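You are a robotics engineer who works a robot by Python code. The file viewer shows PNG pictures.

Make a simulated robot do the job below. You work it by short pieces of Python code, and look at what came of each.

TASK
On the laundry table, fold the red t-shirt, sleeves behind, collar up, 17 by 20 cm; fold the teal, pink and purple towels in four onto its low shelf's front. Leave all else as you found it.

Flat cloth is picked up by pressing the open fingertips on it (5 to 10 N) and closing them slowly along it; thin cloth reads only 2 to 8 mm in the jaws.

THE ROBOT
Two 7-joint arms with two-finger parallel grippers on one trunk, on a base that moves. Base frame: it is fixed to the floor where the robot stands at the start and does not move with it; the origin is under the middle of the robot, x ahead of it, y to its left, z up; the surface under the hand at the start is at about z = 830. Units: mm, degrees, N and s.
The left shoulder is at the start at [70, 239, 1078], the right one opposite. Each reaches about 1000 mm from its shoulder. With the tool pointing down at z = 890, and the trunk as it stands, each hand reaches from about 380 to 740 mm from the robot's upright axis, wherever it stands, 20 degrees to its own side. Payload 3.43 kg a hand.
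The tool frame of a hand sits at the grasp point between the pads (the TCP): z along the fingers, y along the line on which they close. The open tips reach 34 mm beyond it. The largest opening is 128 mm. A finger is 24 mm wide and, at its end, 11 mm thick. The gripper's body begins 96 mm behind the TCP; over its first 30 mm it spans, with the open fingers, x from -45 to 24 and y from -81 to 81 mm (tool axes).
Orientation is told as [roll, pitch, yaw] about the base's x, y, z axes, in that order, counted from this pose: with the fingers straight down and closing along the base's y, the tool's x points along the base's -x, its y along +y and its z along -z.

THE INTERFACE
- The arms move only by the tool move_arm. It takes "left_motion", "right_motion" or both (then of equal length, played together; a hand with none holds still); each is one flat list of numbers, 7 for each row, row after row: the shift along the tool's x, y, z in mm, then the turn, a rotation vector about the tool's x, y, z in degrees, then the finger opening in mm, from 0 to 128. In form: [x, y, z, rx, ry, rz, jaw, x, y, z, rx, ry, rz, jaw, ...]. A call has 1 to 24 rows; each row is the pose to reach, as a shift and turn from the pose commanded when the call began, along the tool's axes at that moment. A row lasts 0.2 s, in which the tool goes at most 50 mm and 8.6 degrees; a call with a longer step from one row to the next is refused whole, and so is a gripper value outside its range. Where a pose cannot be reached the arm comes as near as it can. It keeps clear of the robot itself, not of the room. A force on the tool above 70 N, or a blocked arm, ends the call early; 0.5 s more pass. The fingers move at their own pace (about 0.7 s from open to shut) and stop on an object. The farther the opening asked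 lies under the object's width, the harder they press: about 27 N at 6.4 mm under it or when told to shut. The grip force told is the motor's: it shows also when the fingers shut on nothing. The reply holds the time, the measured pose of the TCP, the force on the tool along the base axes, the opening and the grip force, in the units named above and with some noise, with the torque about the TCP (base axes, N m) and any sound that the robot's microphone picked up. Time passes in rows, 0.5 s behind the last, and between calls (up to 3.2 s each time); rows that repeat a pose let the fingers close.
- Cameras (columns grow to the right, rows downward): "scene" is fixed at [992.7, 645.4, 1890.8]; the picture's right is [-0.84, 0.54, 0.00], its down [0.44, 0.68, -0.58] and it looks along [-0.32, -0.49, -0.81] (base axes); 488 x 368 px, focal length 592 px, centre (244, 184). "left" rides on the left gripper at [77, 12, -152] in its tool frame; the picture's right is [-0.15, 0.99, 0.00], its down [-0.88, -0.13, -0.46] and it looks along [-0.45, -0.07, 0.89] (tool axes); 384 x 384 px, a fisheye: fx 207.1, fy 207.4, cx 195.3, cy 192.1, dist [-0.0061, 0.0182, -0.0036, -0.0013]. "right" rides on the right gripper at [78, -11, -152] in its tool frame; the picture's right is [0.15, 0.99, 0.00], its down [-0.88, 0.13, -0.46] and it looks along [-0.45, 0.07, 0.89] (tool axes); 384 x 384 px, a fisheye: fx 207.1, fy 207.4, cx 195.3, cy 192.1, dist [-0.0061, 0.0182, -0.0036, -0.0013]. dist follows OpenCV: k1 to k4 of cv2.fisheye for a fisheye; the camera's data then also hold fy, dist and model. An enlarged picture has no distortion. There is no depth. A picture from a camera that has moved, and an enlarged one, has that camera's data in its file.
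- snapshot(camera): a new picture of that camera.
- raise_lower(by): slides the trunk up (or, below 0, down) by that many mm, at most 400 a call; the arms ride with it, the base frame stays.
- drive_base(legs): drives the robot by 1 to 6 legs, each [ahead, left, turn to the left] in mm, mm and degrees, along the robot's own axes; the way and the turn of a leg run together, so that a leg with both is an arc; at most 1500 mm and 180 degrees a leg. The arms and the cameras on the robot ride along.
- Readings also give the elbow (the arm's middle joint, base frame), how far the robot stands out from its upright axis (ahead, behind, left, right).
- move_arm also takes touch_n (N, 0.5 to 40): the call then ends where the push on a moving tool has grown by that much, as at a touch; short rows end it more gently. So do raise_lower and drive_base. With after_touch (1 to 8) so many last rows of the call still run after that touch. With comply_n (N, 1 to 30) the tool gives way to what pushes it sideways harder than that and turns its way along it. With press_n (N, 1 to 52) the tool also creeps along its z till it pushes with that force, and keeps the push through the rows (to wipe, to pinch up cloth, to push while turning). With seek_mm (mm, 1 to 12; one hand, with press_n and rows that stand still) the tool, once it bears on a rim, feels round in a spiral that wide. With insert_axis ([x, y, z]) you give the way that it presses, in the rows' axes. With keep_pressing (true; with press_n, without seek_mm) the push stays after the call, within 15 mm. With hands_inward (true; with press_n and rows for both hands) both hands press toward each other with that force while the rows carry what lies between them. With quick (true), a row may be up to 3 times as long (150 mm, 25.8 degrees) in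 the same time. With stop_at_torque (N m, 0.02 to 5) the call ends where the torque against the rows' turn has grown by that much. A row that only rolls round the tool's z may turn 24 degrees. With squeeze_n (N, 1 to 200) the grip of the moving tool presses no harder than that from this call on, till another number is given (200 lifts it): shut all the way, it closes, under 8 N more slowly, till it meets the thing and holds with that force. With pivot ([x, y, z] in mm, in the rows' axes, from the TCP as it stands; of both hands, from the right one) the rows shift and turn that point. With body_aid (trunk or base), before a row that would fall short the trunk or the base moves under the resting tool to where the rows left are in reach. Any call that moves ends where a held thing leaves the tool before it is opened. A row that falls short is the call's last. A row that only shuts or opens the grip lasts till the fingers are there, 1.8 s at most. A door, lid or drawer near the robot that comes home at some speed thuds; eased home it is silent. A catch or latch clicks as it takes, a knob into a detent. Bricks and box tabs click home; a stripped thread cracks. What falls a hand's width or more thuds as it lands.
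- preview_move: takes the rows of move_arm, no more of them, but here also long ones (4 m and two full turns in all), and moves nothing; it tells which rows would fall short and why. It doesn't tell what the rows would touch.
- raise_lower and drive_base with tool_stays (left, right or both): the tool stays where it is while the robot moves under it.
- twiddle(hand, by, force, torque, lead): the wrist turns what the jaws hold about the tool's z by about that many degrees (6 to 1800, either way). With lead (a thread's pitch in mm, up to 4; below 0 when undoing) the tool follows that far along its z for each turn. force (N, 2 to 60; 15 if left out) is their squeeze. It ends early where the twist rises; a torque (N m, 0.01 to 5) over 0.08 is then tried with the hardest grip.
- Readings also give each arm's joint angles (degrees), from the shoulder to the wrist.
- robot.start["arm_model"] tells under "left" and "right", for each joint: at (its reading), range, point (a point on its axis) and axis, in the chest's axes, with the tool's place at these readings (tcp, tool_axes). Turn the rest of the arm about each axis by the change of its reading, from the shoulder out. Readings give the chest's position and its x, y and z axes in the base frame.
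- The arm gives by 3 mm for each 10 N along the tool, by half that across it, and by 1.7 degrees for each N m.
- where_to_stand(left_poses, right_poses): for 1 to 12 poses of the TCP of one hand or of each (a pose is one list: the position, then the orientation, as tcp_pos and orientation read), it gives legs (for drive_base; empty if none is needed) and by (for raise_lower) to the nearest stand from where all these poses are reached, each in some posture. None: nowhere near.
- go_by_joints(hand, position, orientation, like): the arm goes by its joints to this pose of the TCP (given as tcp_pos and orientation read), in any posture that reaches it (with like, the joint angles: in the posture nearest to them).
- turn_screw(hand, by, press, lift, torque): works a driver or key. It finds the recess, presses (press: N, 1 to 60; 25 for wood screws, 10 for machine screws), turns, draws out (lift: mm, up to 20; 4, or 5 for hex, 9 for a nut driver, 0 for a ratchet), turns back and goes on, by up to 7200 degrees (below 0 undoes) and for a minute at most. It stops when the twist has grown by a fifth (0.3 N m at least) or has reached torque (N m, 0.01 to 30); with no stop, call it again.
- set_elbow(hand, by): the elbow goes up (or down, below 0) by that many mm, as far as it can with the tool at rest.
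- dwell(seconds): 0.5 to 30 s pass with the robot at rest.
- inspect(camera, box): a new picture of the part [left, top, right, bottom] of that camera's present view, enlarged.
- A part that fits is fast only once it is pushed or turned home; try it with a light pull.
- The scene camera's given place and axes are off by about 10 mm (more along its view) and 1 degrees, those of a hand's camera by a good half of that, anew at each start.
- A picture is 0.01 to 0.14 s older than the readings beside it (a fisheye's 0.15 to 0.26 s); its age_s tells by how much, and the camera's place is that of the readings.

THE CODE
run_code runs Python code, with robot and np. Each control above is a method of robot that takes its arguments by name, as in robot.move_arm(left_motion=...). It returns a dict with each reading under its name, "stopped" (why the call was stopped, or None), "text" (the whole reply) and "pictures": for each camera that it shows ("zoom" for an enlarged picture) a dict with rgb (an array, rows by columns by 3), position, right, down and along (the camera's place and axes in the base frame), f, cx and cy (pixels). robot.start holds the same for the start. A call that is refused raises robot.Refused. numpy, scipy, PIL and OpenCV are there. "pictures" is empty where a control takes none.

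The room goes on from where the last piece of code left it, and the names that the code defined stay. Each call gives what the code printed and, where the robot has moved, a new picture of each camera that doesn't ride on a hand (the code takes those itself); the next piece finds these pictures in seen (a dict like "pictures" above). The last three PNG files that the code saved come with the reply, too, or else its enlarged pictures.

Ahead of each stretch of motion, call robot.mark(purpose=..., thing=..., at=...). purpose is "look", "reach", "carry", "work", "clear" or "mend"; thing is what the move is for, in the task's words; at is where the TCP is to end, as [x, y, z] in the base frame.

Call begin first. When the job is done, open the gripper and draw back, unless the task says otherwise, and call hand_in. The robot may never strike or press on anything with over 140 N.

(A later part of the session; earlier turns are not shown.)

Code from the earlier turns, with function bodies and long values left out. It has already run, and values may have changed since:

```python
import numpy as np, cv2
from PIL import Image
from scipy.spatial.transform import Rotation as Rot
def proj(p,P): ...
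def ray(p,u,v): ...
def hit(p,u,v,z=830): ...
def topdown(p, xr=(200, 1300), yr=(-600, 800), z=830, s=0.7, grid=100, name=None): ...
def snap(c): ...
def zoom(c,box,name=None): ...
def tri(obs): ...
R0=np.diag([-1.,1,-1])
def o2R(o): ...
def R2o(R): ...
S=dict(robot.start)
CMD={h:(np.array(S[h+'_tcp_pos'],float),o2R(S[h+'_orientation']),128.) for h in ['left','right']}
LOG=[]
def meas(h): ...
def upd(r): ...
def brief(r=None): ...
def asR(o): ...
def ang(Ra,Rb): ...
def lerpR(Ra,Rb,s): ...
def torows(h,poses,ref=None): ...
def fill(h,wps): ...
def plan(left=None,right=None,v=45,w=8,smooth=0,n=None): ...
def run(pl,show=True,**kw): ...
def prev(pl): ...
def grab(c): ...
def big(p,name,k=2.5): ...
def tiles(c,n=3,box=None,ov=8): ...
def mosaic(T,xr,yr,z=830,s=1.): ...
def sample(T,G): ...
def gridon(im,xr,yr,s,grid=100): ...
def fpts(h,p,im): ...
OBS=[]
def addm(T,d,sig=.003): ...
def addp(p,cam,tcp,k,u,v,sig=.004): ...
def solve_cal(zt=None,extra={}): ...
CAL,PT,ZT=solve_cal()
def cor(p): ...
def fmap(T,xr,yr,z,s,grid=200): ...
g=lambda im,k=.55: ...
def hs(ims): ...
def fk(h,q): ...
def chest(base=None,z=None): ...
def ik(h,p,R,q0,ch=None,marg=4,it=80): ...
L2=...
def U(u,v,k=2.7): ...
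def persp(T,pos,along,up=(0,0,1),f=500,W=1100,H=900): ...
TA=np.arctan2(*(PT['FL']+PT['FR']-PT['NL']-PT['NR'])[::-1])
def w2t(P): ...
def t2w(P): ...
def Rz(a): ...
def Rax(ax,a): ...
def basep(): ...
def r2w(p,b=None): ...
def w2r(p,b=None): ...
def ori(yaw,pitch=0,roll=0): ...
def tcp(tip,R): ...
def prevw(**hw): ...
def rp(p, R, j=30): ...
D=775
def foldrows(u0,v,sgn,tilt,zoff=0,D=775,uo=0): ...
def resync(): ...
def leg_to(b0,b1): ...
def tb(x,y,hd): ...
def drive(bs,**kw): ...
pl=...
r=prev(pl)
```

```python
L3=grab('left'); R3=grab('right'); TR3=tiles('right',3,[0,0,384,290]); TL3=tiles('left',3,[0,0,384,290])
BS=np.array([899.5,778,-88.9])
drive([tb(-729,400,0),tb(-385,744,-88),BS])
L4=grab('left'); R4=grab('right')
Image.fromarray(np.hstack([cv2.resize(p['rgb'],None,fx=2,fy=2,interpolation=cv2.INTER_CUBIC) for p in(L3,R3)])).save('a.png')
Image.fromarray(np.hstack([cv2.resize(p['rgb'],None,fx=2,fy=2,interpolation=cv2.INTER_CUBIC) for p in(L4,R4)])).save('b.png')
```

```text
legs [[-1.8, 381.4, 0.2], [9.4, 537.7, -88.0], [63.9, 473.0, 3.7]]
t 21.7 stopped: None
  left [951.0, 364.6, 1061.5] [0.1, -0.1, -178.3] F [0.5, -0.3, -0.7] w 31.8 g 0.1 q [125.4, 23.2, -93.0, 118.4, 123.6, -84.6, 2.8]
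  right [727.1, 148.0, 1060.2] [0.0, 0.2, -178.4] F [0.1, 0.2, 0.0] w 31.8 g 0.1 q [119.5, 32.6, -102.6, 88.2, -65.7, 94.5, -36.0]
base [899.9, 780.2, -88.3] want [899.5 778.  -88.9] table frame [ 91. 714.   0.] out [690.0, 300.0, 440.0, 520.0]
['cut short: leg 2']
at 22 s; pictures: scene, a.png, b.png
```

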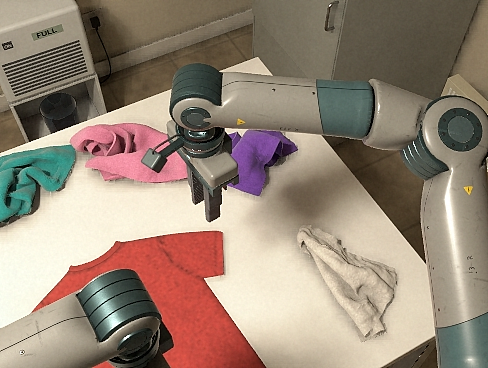

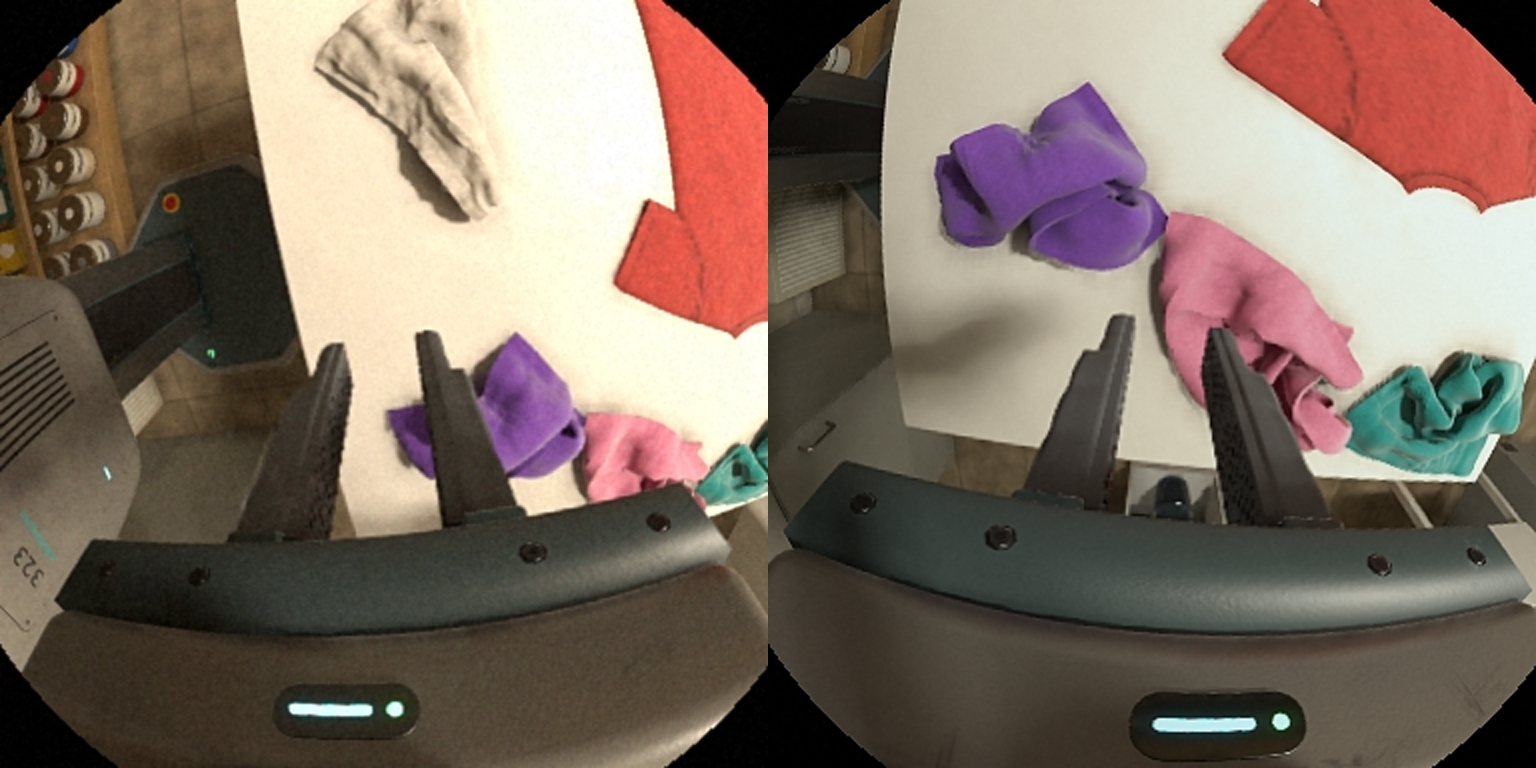

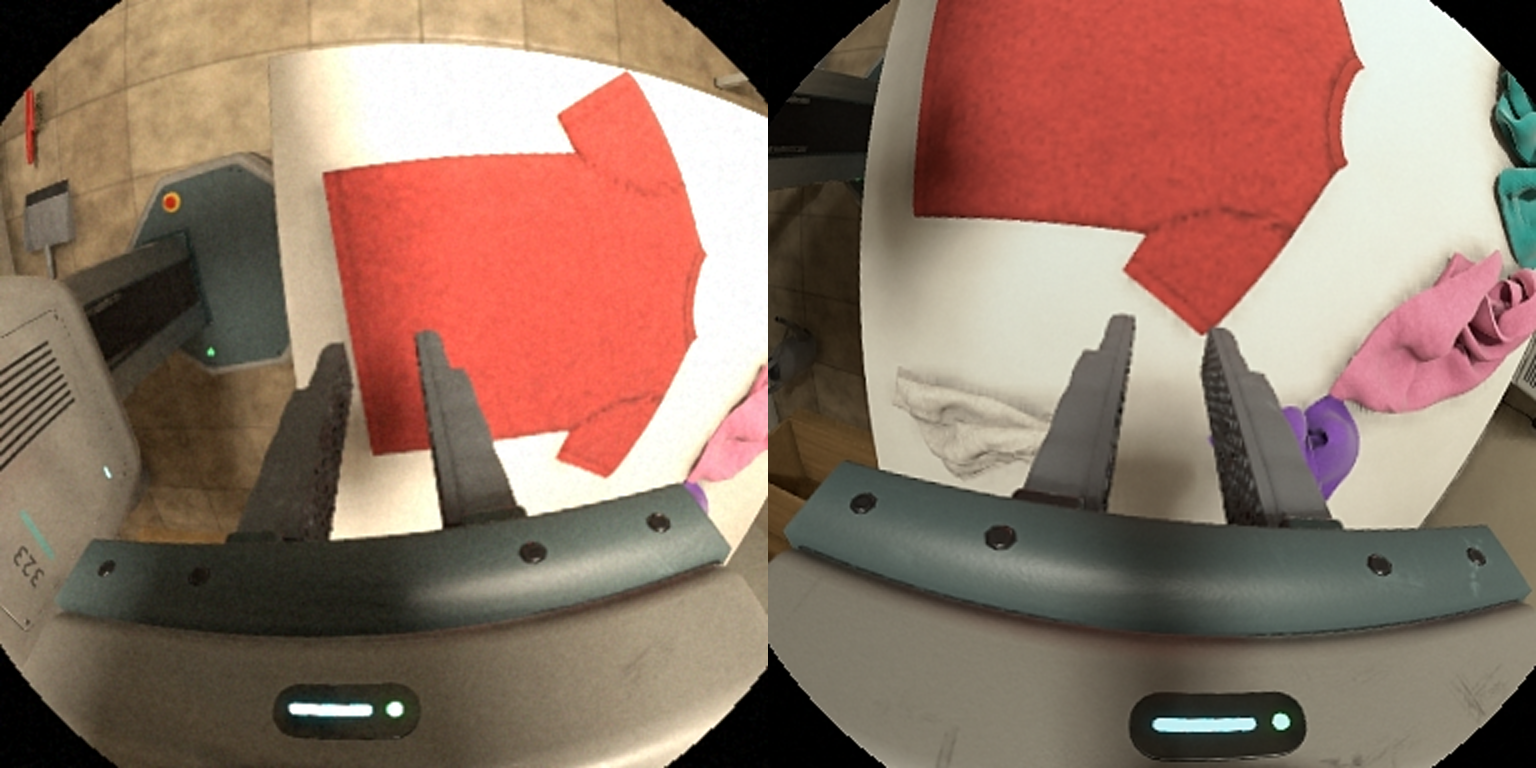

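```python
TL4=tiles('left',3,[110,0,384,260]); TR4=tiles('right',3,[30,0,384,260])
xr=(600,1250); yr=(-100,550)
def show2(Ts,xr,yr,s,name,z=831,corr=True,grid=50):
    ims=[gridon(mosaic([cor(p) for p in T] if corr else T,xr,yr,z,s),xr,yr,s,grid) for T in Ts]
    Image.fromarray(np.hstack(ims)).save(name)
show2([TL4],xr,yr,1.5,'a.png'); show2([TR4],xr,yr,1.5,'b.png')
print(PT)
```

```text
{'FL': array([1182.2,  443.4]), 'FR': array([1121.3, -356. ]), 'NL': array([383.2, 506.3]), 'NR': array([ 321.1, -291.1]), 'colF': array([965.3,   4.4]), 'colN': array([865. ,   2.4]), 'cufL': array([722.2, 185.4]), 'cufU': array([672. , 100.5]), 'hemF': array([1059.4,  408.7]), 'hemN': array([755.1, 402.1]), 'pitF': array([1067.2,  177.9]), 'pitN': array([758.8, 170.6])}
at 22 s; pictures: a.png, b.png
```

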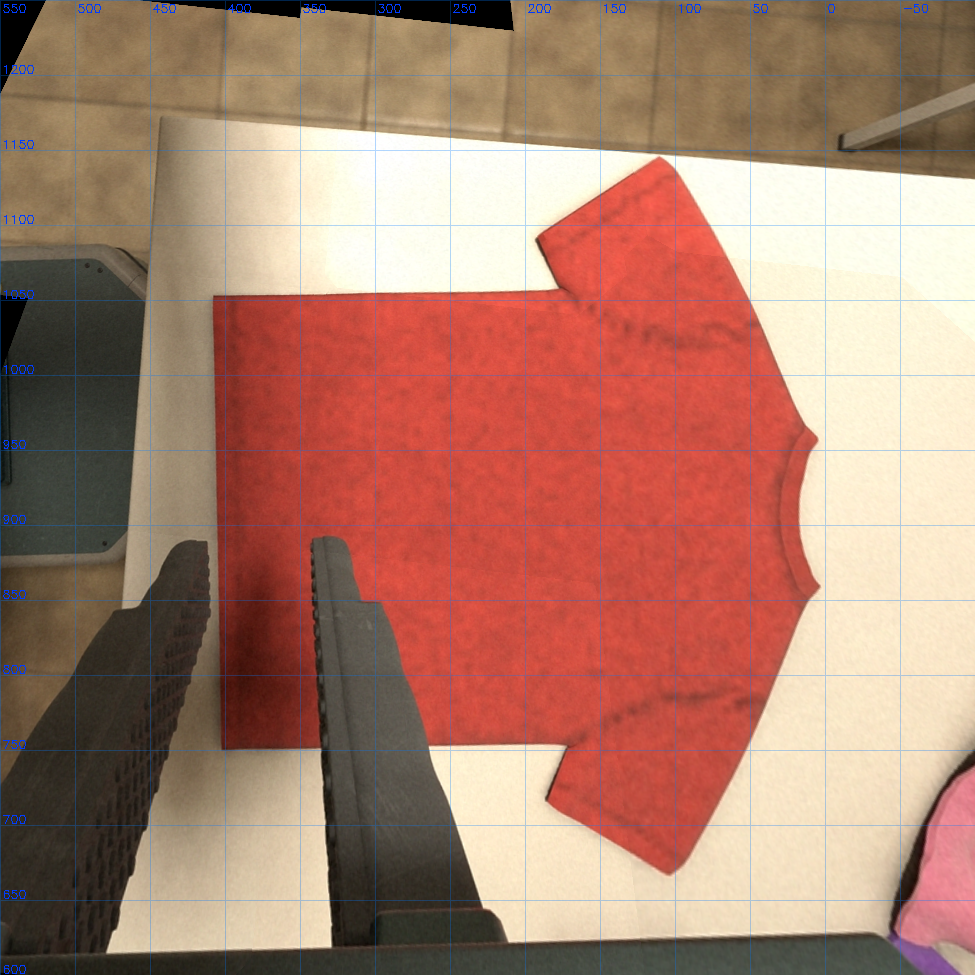

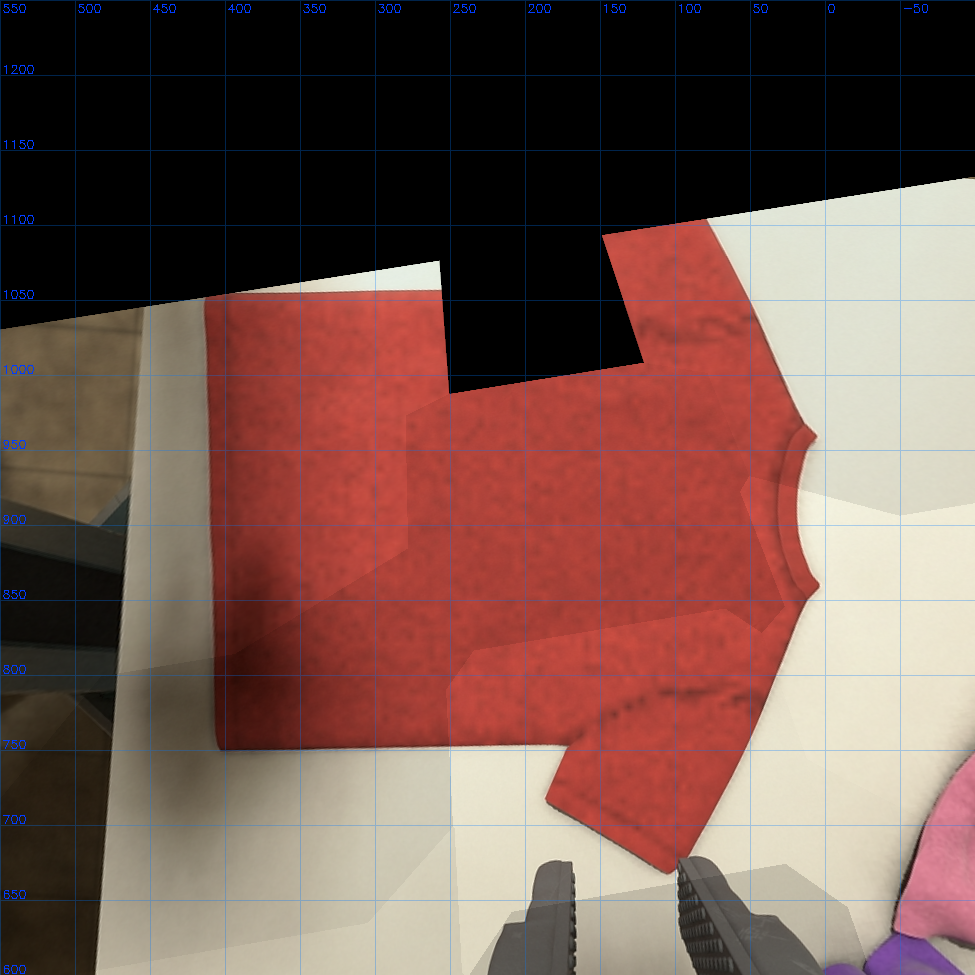

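```python
def addc(T,d,xr,yr,s,z=831,sig=.003):
    p=T[0]; q=cor(p); M=np.array([q[k] for k in('right','down','along')]).T@np.linalg.inv(np.array([p[k] for k in('right','down','along')]).T)
    for k,(c,r) in d.items():
        v=np.array([xr[1]-r/s,yr[1]-c/s,z])-q['position']; v=np.linalg.solve(M,v)
        OBS.append((p['cam'],p.get('tcp'),p['position'],v/np.linalg.norm(v),k,sig))
addc(TL4,dict(FL=(161,116),hemF=(213,296),hemN=(222,750),pitF=(560,290),pitN=(568,746),cufL=(546,800),cufU=(670,877),colN=(821,587),colF=(819,440)),xr,yr,1.5)
addc(TR4,dict(hemN=(218,751),pitN=(568,746),cufL=(545,801),cufU=(669,876),colN=(820,586),colF=(817,437)),xr,yr,1.5)
addp(L2,'left',L2['tcp'],'NL',*U(461,350),sig=.006)
CAL,PT,ZT=solve_cal(); print(PT)
TC=np.mean([PT[k] for k in('FL','FR','NL','NR')],0); TA=np.arctan2(*(PT['FL']+PT['FR']-PT['NL']-PT['NR'])[::-1]); RT=Rot.from_euler('z',TA).as_matrix(); print(TC,np.degrees(TA))
SO=np.r_[(PT['colN']+PT['colF'])/2,0]; hv=np.r_[(PT['hemN']+PT['hemF'])/2,0]-SO; SV=hv/np.linalg.norm(hv); SU=np.array([SV[1],-SV[0],0])
def sw(u,v,z): return SO+u*SU+v*SV+[0,0,z]
def ws(p): d=np.r_[p[:2],0]-SO; return np.array([d@SU,d@SV])
SH=np.degrees(np.arctan2(-SV[1],-SV[0])); print(SO,SV,SH)
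print({k:ws(v).round(1).tolist() for k,v in PT.items()})
```

```text
cost 19.65130624240461 n 59
[[  0.57   2.53   2.85  -0.31   0.31  -0.33]
 [ -8.32  -1.03   7.76   0.69   0.14   0.36]
 [ -5.45  -6.73 -21.01   0.34   0.72  -0.48]] [831.1  11.7  65.4  33.9]
[('l', 'FL', 0.4), ('l', 'FR', 0.1), ('l', 'hemF', 0.7), ('l', 'hemN', 0.9), ('l', 'cufL', 0.5), ('l', 'cufU', 0.5), ('l', 'pitN', 0.3), ('l', 'colN', 0.5), ('l', 'colF', 0.8), ('l', 'pitF', 1.5), ('r', 'FL', 0.2), ('r', 'FR', 0.1), ('r', 'hemF', 1.7), ('r', 'cufL', 1.4), ('r', 'cufU', 1.8), ('r', 'pitN', 0.5), ('r', 'colN', 1.0), ('r', 'colF', 0.8), ('r', 'pitF', 0.5), ('s', 'NL', 0.5), ('s', 'NR', 0.9), ('s', 'cufL', 0.1), ('s', 'cufU', 0.4), ('s', 'pitN', 0.5), ('s', 'colN', 0.3), ('s', 'colF', 0.4), ('l', 'NL', 0.5), ('l', 'hemN', 1.3), ('l', 'cufU', 1.0), ('r', 'NR', 0.5), ('r', 'hemN', 0.3), ('l', 'F', 0.2), ('l', 'F', 0.3), ('l', 'F', 0.6), ('l', 'F', 0.7), ('r', 'F', 0.2), ('r', 'F', 0.6), ('r', 'F', 0.1), ('r', 'F', 0.2), ('s', 'F', 0.5), ('s', 'F', 0.1), ('s', 'F', 0.3), ('s', 'F', 0.4), ('l', 'FL', 0.1), ('l', 'hemF', 0.2), ('l', 'hemN', 0.4), ('l', 'pitF', 0.4), ('l', 'pitN', 0.3), ('l', 'cufL', 0.4), ('l', 'cufU', 0.6), ('l', 'colN', 0.0), ('l', 'colF', 0.9), ('r', 'hemN', 0.8), ('r', 'pitN', 0.4), ('r', 'cufL', 0.6), ('r', 'cufU', 0.9), ('r', 'colN', 0.4), ('r', 'colF', 0.6), ('l', 'NL', 2.6)]
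{'FL': array([1174.9,  443.3]), 'FR': array([1113.8, -352.1]), 'NL': array([380.9, 506.7]), 'NR': array([ 318.9, -290.1]), 'colF': array([959.8,   5.1]), 'colN': array([860.7,   3.1]), 'cufL': array([718.2, 186. ]), 'cufU': array([668. , 102.5]), 'hemF': array([1053.9,  408.2]), 'hemN': array([751.5, 402.2]), 'pitF': array([1058.5,  177.1]), 'pitN': array([754.5, 171.1])}
[747.125  76.95 ] -4.512573849853505
[910.25   4.1    0.  ] [-0.0188199   0.99982289  0.        ] -88.92163536259322
{'FL': [272.9, 434.1], 'FR': [196.8, -360.0], 'NL': [-519.8, 512.5], 'NR': [-596.8, -283.0], 'colF': [49.6, 0.1], 'colN': [-49.6, -0.1], 'cufL': [-188.6, 185.5], 'cufU': [-240.4, 102.9], 'hemF': [151.2, 401.3], 'hemN': [-151.2, 401.0], 'pitF': [151.5, 170.2], 'pitN': [-152.6, 169.9]}
at 22 s; pictures: none, as the robot has not moved
```

```python
ZT=830.5
RS=ori(SH-90)
gA={'right':(-202,144),'left':(-144,376)}
def sp(u,v,dz,R,j): return (tcp(sw(u,v,ZT+dz),R),R,j)
pl=plan(left=[sp(*gA['left'],45,RS,32)],right=[sp(*gA['right'],45,RS,32)],v=42)
for h in pl: pl[h]+=[sp(*gA[h],20,RS,32),sp(*gA[h],8,RS,32)]
r=prev(pl)
robot.mark(purpose='reach',thing='red t-shirt',at=[float(x) for x in pl['right'][-1][0]])
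run(pl)
def hands(name='h.png',box=(100,90,290,280)):
    ims=[zoom(h,box)['rgb'] for h in('left','right')]
    Image.fromarray(cv2.resize(np.hstack(ims),None,fx=1.6,fy=1.6,interpolation=cv2.INTER_CUBIC)).save(name)
hands()
```

```text
every row is in reach
t 24.6 stopped: None
  left [760.5, 377.0, 872.1] [-0.2, 0.0, -178.8] F [-0.1, 0.3, 0.4] w 31.8 g 0.0 q [111.7, -6.5, -104.5, 107.6, 106.7, -68.1, 17.6]
  right [706.9, 144.0, 873.2] [0.1, -0.1, -178.8] F [0.0, 0.2, 0.2] w 31.8 g 0.0 q [105.9, 37.1, -108.8, 97.3, -78.8, 79.6, -32.3]
["left joints allow a turn about the tool's z of: [190.0, -170.0]", "right joints allow a turn about the tool's z of: [210.0, -140.0]"]
at 25 s; pictures: scene, h.png
```

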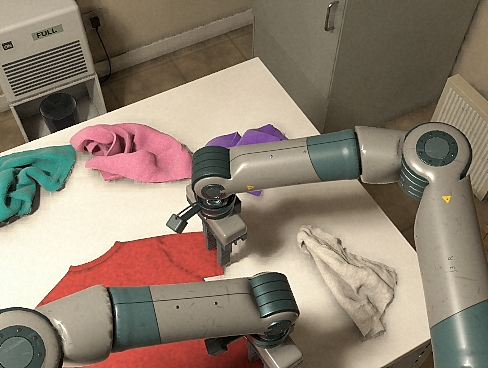

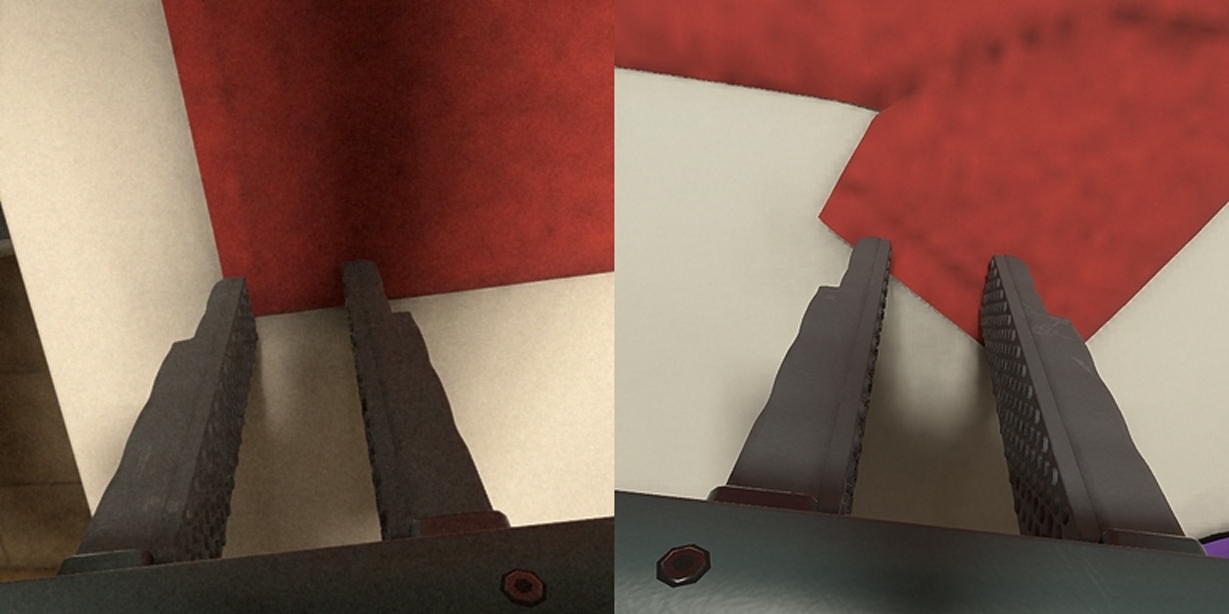

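```python
def pinch(shift,F=7,n=7,pre=3,down=4,end=0):
    pl={}
    for h,(d0,d1) in shift.items():
        p,R,j=CMD[h]; p=p+np.asarray(d0,float)+down*R[:,2]
        pl[h]=[(p,R,j)]*pre+[(p+np.asarray(d1,float)*k/n,R,j+(end-j)*k/n) for k in range(1,n+1)]+[(p+np.asarray(d1,float),R,end)]*2
    return run(pl,press_n=F)
robot.mark(purpose='work',thing='red t-shirt',at=[float(x) for x in CMD['right'][0]-[0,0,6]])
pinch({'left':(1*SU,-12*SV),'right':(3*SU,0*SV)})
hands()
```

```text
t 27.1 stopped: None
  left [761.6, 366.5, 866.4] [-0.1, -0.2, -178.7] F [0.2, 2.4, 7.2] w 3.3 g 27.2 q [110.7, -6.2, -105.1, 106.3, 105.9, -68.2, 16.3]
  right [710.5, 143.8, 866.8] [0.5, -0.1, -178.8] F [-0.5, -2.1, 7.1] w 3.7 g 9.8 q [105.1, 36.8, -108.8, 97.4, -79.7, 78.9, -31.8]
["left joints allow a turn about the tool's z of: [190.0, -170.0]", "right joints allow a turn about the tool's z of: [210.0, -140.0]"]
at 27 s; pictures: scene, h.png
```

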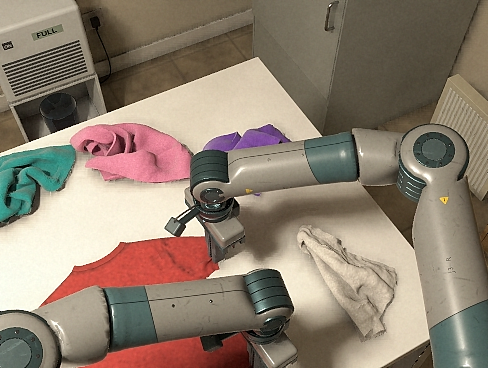

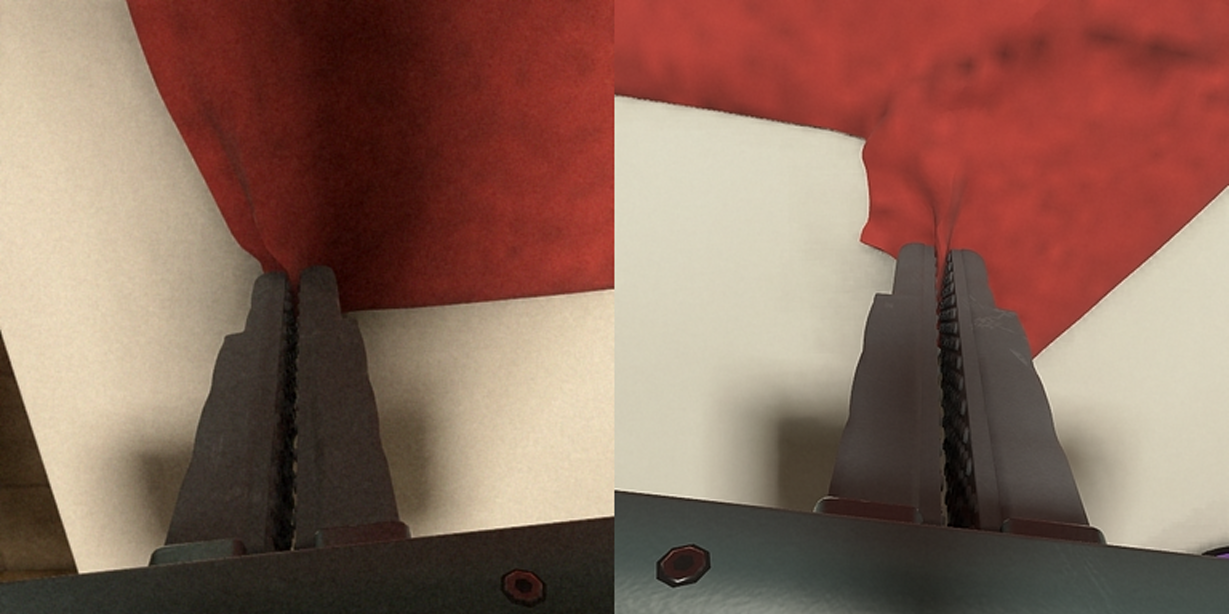

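```python
def tip(h): p,R,j=CMD[h]; return p+34*R[:,2]
def arc(h,p1,R1,H,N,j=0,ease=True):
    p0=tip(h); Ra=CMD[h][1]; out=[]
    for k in range(1,N+1):
        s=k/N; a=np.pi*s; c=(1-np.cos(a))/2
        R=lerpR(Ra,R1,s*s*(3-2*s) if ease else s); p=p0+(np.asarray(p1)-p0)*c+[0,0,H*np.sin(a)]
        out.append((tcp(p,R),R,j))
    return out
vl=ws(tip('left'))[1]; vr=ws(tip('right'))[1]; print(ws(tip('left')),ws(tip('right')))
RA=ori(SH-90,-45)
pl={'left':arc('left',sw(-52,vl,ZT+20),RA,32,14),'right':arc('right',sw(6,vr,ZT+20),RA,68,14)}
r=prev(pl)
if 'every row is in reach' in r:
    robot.mark(purpose='work',thing='red t-shirt',at=[float(x) for x in pl['right'][-1][0]])
    run(pl)
    hands(box=(20,0,364,290))
    zoom('scene',[0,180,330,368],'s.png')
```

```text
[-141.92225062  365.19227543] [-197.14419081  143.1377057 ]
every row is in reach
t 31.3 stopped: None
  left [876.1, 367.3, 872.4] [0.3, -45.1, -179.4] F [-2.5, 0.5, 0.7] w 3.3 g 27.1 q [94.5, 35.2, -102.6, 135.4, 73.9, -36.4, 15.7]
  right [939.1, 147.3, 871.4] [-0.4, -45.0, -178.9] F [-1.1, 0.6, 1.1] w 3.7 g 10.1 q [102.8, -17.0, -123.1, 56.2, -76.4, 109.1, -25.5]
["left joints allow a turn about the tool's z of: [330.0, -160.0]", "right joints allow a turn about the tool's z of: [190.0, -140.0]"]
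at 31 s; pictures: scene, h.png, s.png
```

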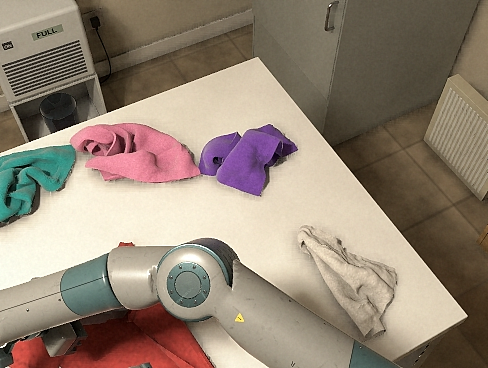

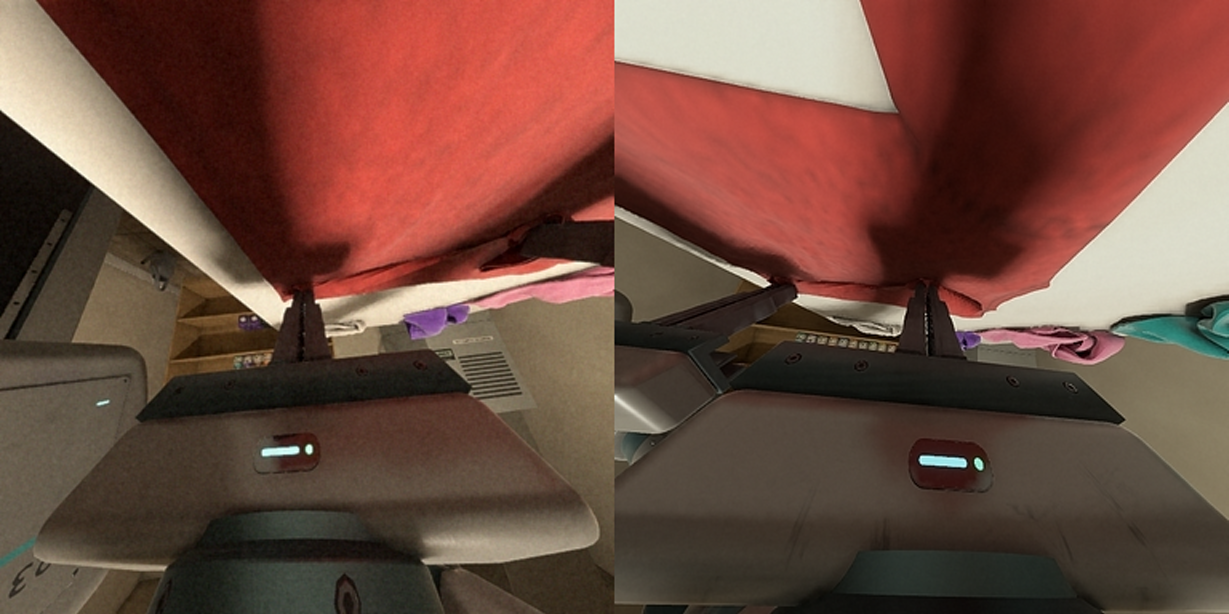

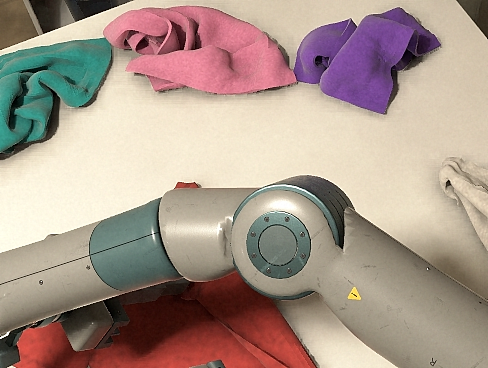

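```python
def smap(T,z=835,s=2.,ur=(-260,260),vr=(-40,440),marks=(-85,85)):
    # up = -v (collar up), right = -u (as the robot sees it)
    W=int((ur[1]-ur[0])*s); H=int((vr[1]-vr[0])*s)
    UU,VV=np.meshgrid(ur[1]-(np.arange(W)+.5)/s,vr[0]+(np.arange(H)+.5)/s)
    G=SO+UU[...,None]*SU+VV[...,None]*SV+[0,0,z]
    im=sample([cor(p) for p in T],G); ov=im.copy()
    for u in range(int(np.ceil(ur[0]/50))*50,ur[1]+1,50): cv2.line(ov,(int((ur[1]-u)*s),0),(int((ur[1]-u)*s),H),(0,120,255),1)
    for v in range(int(np.ceil(vr[0]/50))*50,vr[1]+1,50): cv2.line(ov,(0,int((v-vr[0])*s)),(W,int((v-vr[0])*s)),(0,120,255),1)
    for u in marks: cv2.line(ov,(int((ur[1]-u)*s),0),(int((ur[1]-u)*s),H),(0,255,0),1)
    im=cv2.addWeighted(ov,.4,im,.6,0)
    for u in range(int(np.ceil(ur[0]/50))*50,ur[1]+1,50): cv2.putText(im,str(u),(int((ur[1]-u)*s)+2,12),0,.4,(0,60,255),1)
    for v in range(int(np.ceil(vr[0]/50))*50,vr[1]+1,50): cv2.putText(im,str(v),(2,int((v-vr[0])*s)-2),0,.4,(0,60,255),1)
    return im
def shirt_scene(): return tiles('scene',2,[0,200,300,368])
Image.fromarray(smap(shirt_scene())).save('a.png')
Image.fromarray(np.hstack([zoom('left',[140,150,300,230])['rgb'][::-1,::-1],zoom('right',[130,140,290,220])['rgb'][::-1,::-1]])).resize((1536,768)).save('b.png')
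```

```text
at 31 s; pictures: a.png, b.png
```

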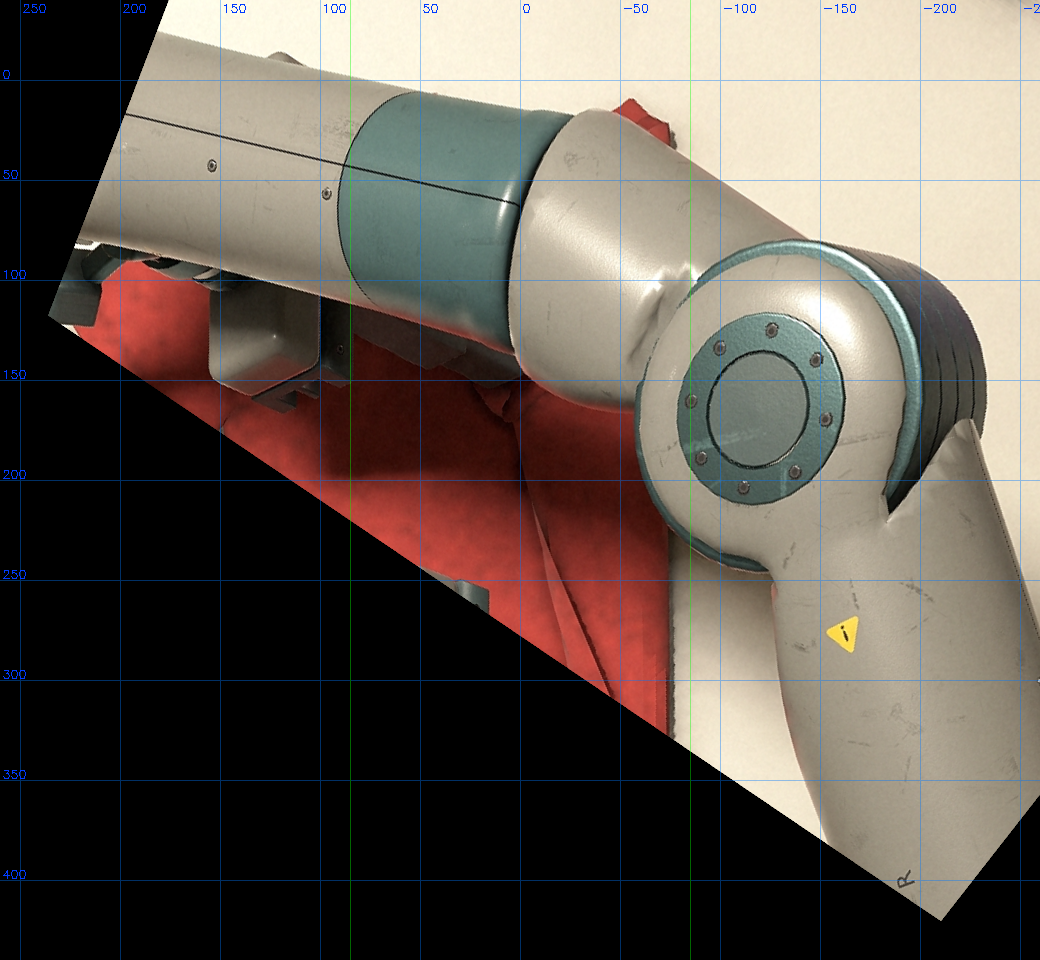

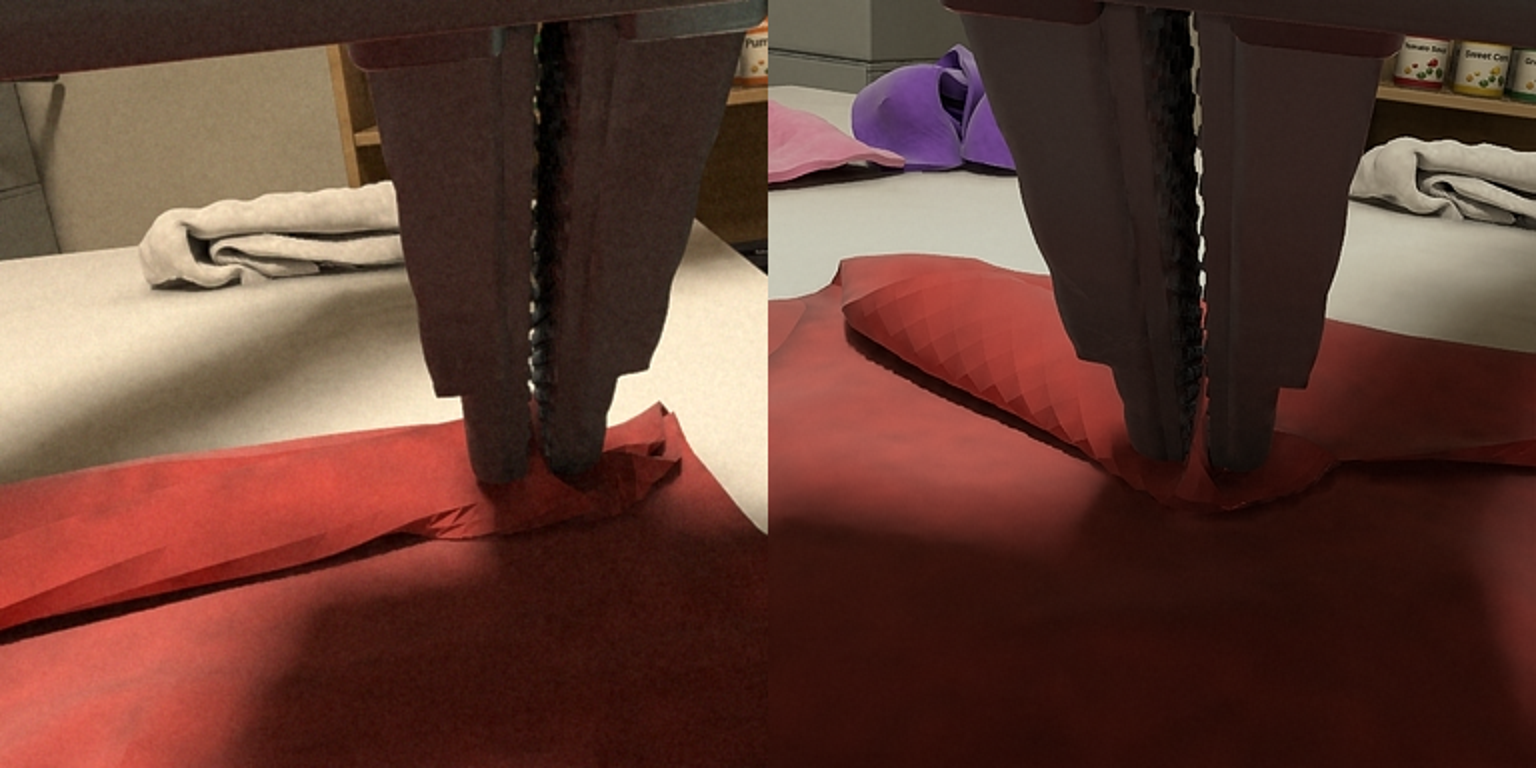

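```python
a=smap(tiles('left',3,[0,0,384,230]),z=832,s=1.5); b=smap(tiles('right',3,[0,0,384,230]),z=832,s=1.5)
Image.fromarray(np.hstack([a,b])).save('a.png')
```

```text
at 31 s; pictures: a.png
```

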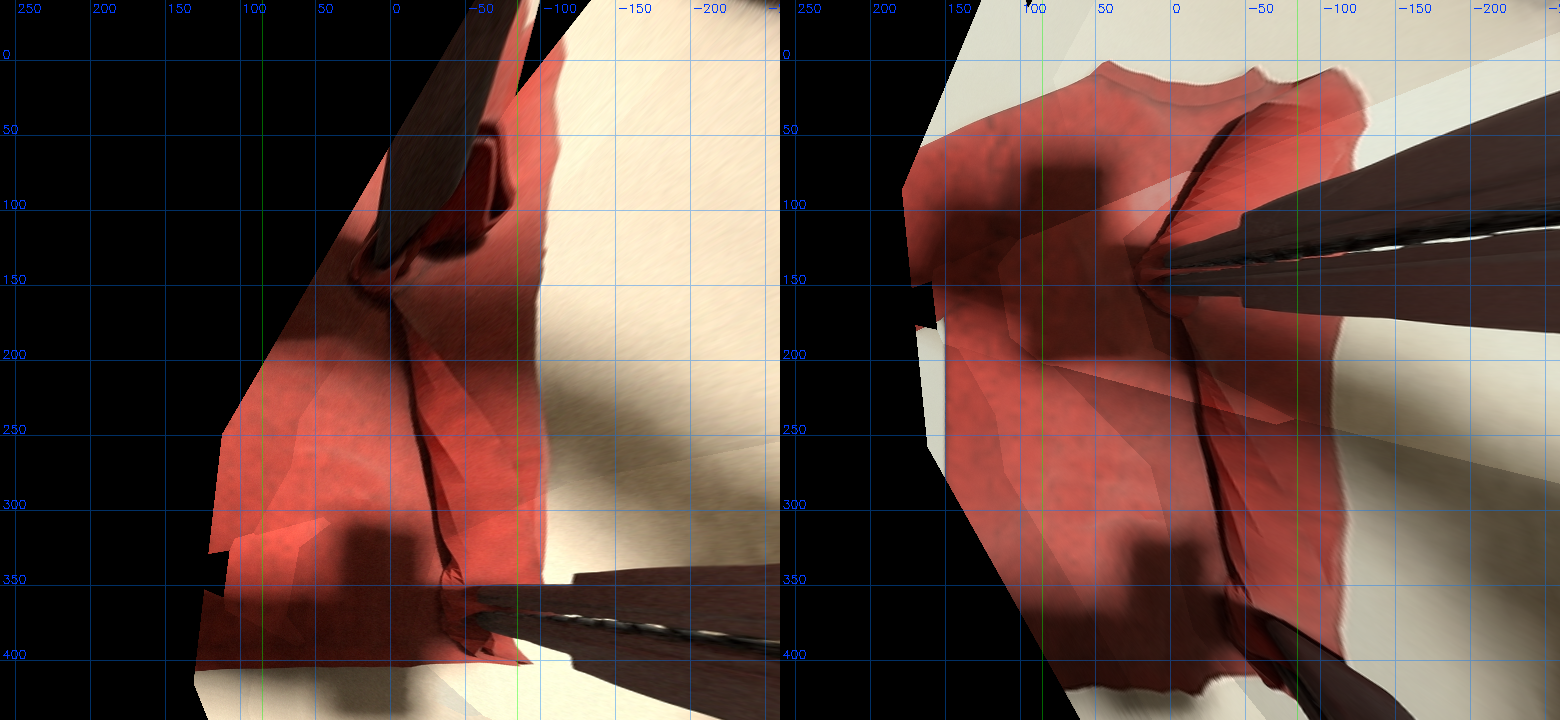

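```python
pl={'left':[sp(-60,vl,20,RA,0),sp(-66,vl+2,16,RA,0),sp(-66,vl+6,14,RA,20),sp(-64,vl+10,14,RA,36),sp(-60,vl+10,16,RA,36),sp(-50,vl+10,26,RA,36)],
    'right':[sp(-2,vr,20,RA,0),sp(-10,vr,17,RA,0),sp(-10,vr,15,RA,20),sp(-8,vr,15,RA,36),sp(-4,vr,17,RA,36),sp(8,vr,27,RA,36)]}
old=dict(CMD)
for h in pl: CMD[h]=pl[h][-1]
p2=plan(left=[sp(10,378,75,ori(SH-90,-28),34),sp(144,378,120,RS,32)],right=[sp(70,vr,75,ori(SH-90,-28),34),sp(200,144,120,RS,32)])
CMD.update(old)
for h in pl: pl[h]+=p2[h]
r=prev(pl)
if 'every row is in reach' in r:
    robot.mark(purpose='clear',thing='red t-shirt',at=[float(x) for x in pl['right'][-1][0]])
    run(pl)
    TLs=tiles('left',3,[30,0,384,270]); TRs=tiles('right',3,[0,0,384,270])
    Image.fromarray(np.hstack([smap(TLs,z=835,s=1.5),smap(TRs,z=835,s=1.5)])).save('a.png')
    hands(box=(40,40,340,290))
```

```text
every row is in reach
!! off/stop at chunk 0 of 12
t 35.3 stopped: None
  left [1046.6, 382.8, 982.1] [0.0, 0.2, -178.9] F [-0.6, -0.3, -0.9] w 31.4 g 0.0 q [125.1, 35.5, -103.9, 133.1, 115.9, -77.2, 0.4]
  right [1107.0, 150.3, 980.1] [-0.5, -0.2, -179.1] F [0.0, -0.3, -0.2] w 32.6 g 0.1 q [108.5, -14.3, -99.5, 50.6, -67.1, 91.0, -25.6]
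["left joints allow a turn about the tool's z of: [180.0, -200.0]", "right joints allow a turn about the tool's z of: [210.0, -140.0]"]
at 35 s; pictures: scene, a.png, h.png
```

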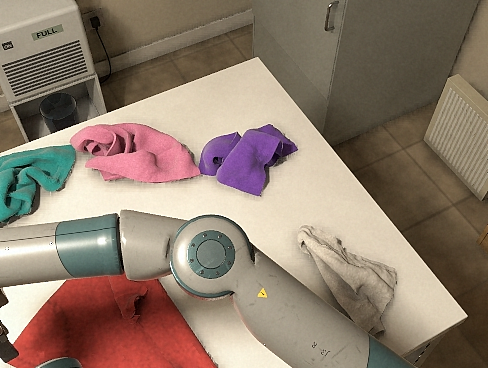

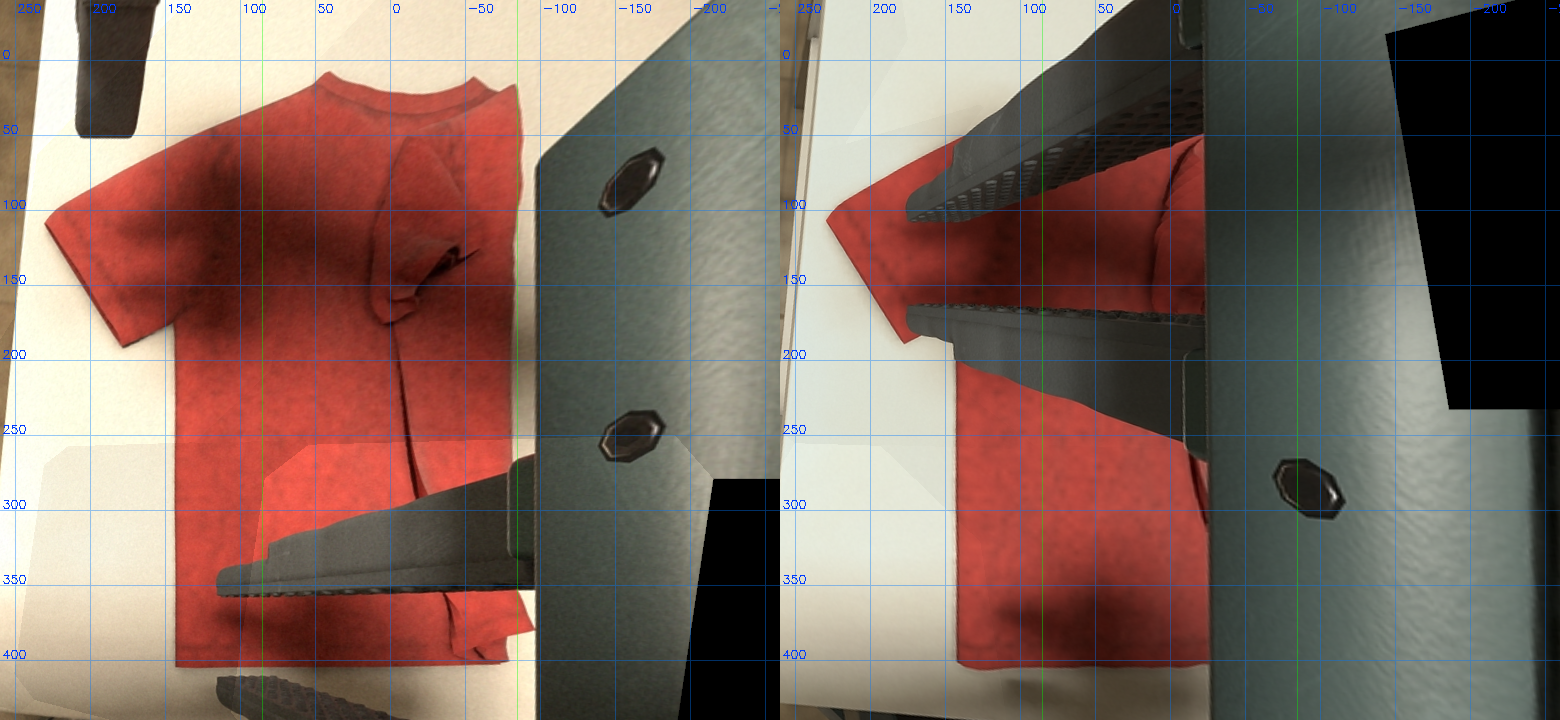

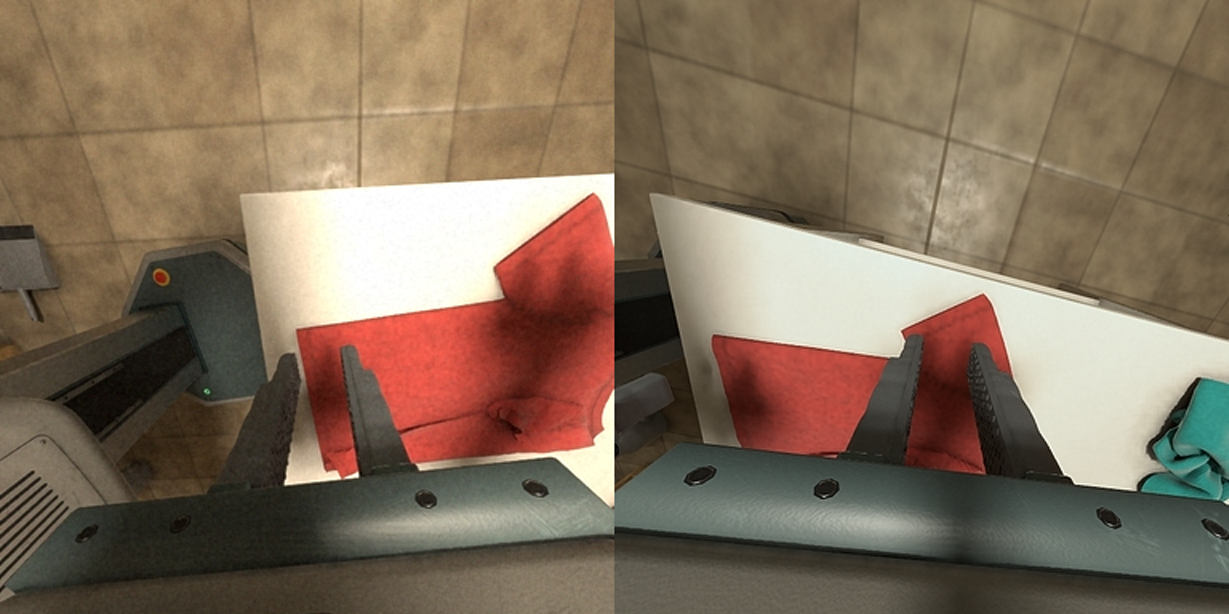

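```python
def zat(c,Pw,half=35):
    p=cor(dict(snap(c),cam=c,tcp=meas(c) if c!='scene' else None)); u,v=proj(p,Pw)
    W,H=(488,368) if c=='scene' else (384,384)
    hx=half*(W/H); u=np.clip(u,hx,W-hx); v=np.clip(v,half,H-half)
    q=zoom(c,[int(u-hx),int(v-half),int(u+hx),int(v+half)]); q['cam']=c
    if c!='scene': q['tcp']=meas(c)
    return cor(q)
Z=[zat('left',sw(-50,370,840)),zat('left',sw(-20,120,840)),zat('scene',sw(-20,120,840),40)]
Image.fromarray(cv2.resize(hs([g(z['rgb'],.8) for z in Z]),None,fx=1.4,fy=1.4,interpolation=cv2.INTER_CUBIC)).save('a.png')
Image.fromarray(smap(shirt_scene(),s=1.5)).save('b.png')
print(LOG[-1])
```

```text
t: 35.3
left_tcp_pos: [1046.6, 382.8, 982.1]
left_orientation: [0.0, 0.2, -178.9]
left_ft_force: [-0.6, -0.3, -0.9]
left_wrist_torque: [0.05, -0.1, -0.02]
left_width: 31.4
left_gripper_force: 0.0
left_joint angles: [125.1, 35.5, -103.9, 133.1, 115.9, -77.2, 0.4]
left_elbow: [1373.9, 421.0, 1283.0]
right_tcp_pos: [1107.0, 150.3, 980.1]
right_orientation: [-0.5, -0.2, -179.1]
right_ft_force: [0.0, -0.3, -0.2]
right_wrist_torque: [0.06, 0.01, 0.0]
right_width: 32.6
right_gripper_force: 0.1
right_joint angles: [108.5, -14.3, -99.5, 50.6, -67.1, 91.0, -25.6]
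right_elbow: [813.0, 321.0, 1202.0]
left joints allow a turn about the tool's z of: [180.0, -200.0]
right joints allow a turn about the tool's z of: [210.0, -140.0]
trunk travel left (down, up): [-558.0, 382.0]
robot x, y, heading: [900.3, 780.1, -88.3]
stands out: [700.0, 300.0, 540.0, 310.0]
chest position: [902.9, 777.5, 1077.6]
chest axes: [[0.0298, -0.9995, -0.0042], [0.9996, 0.0299, -0.0015], [0.0016, -0.0042, 1.0]]
at 35 s; pictures: a.png, b.png
```

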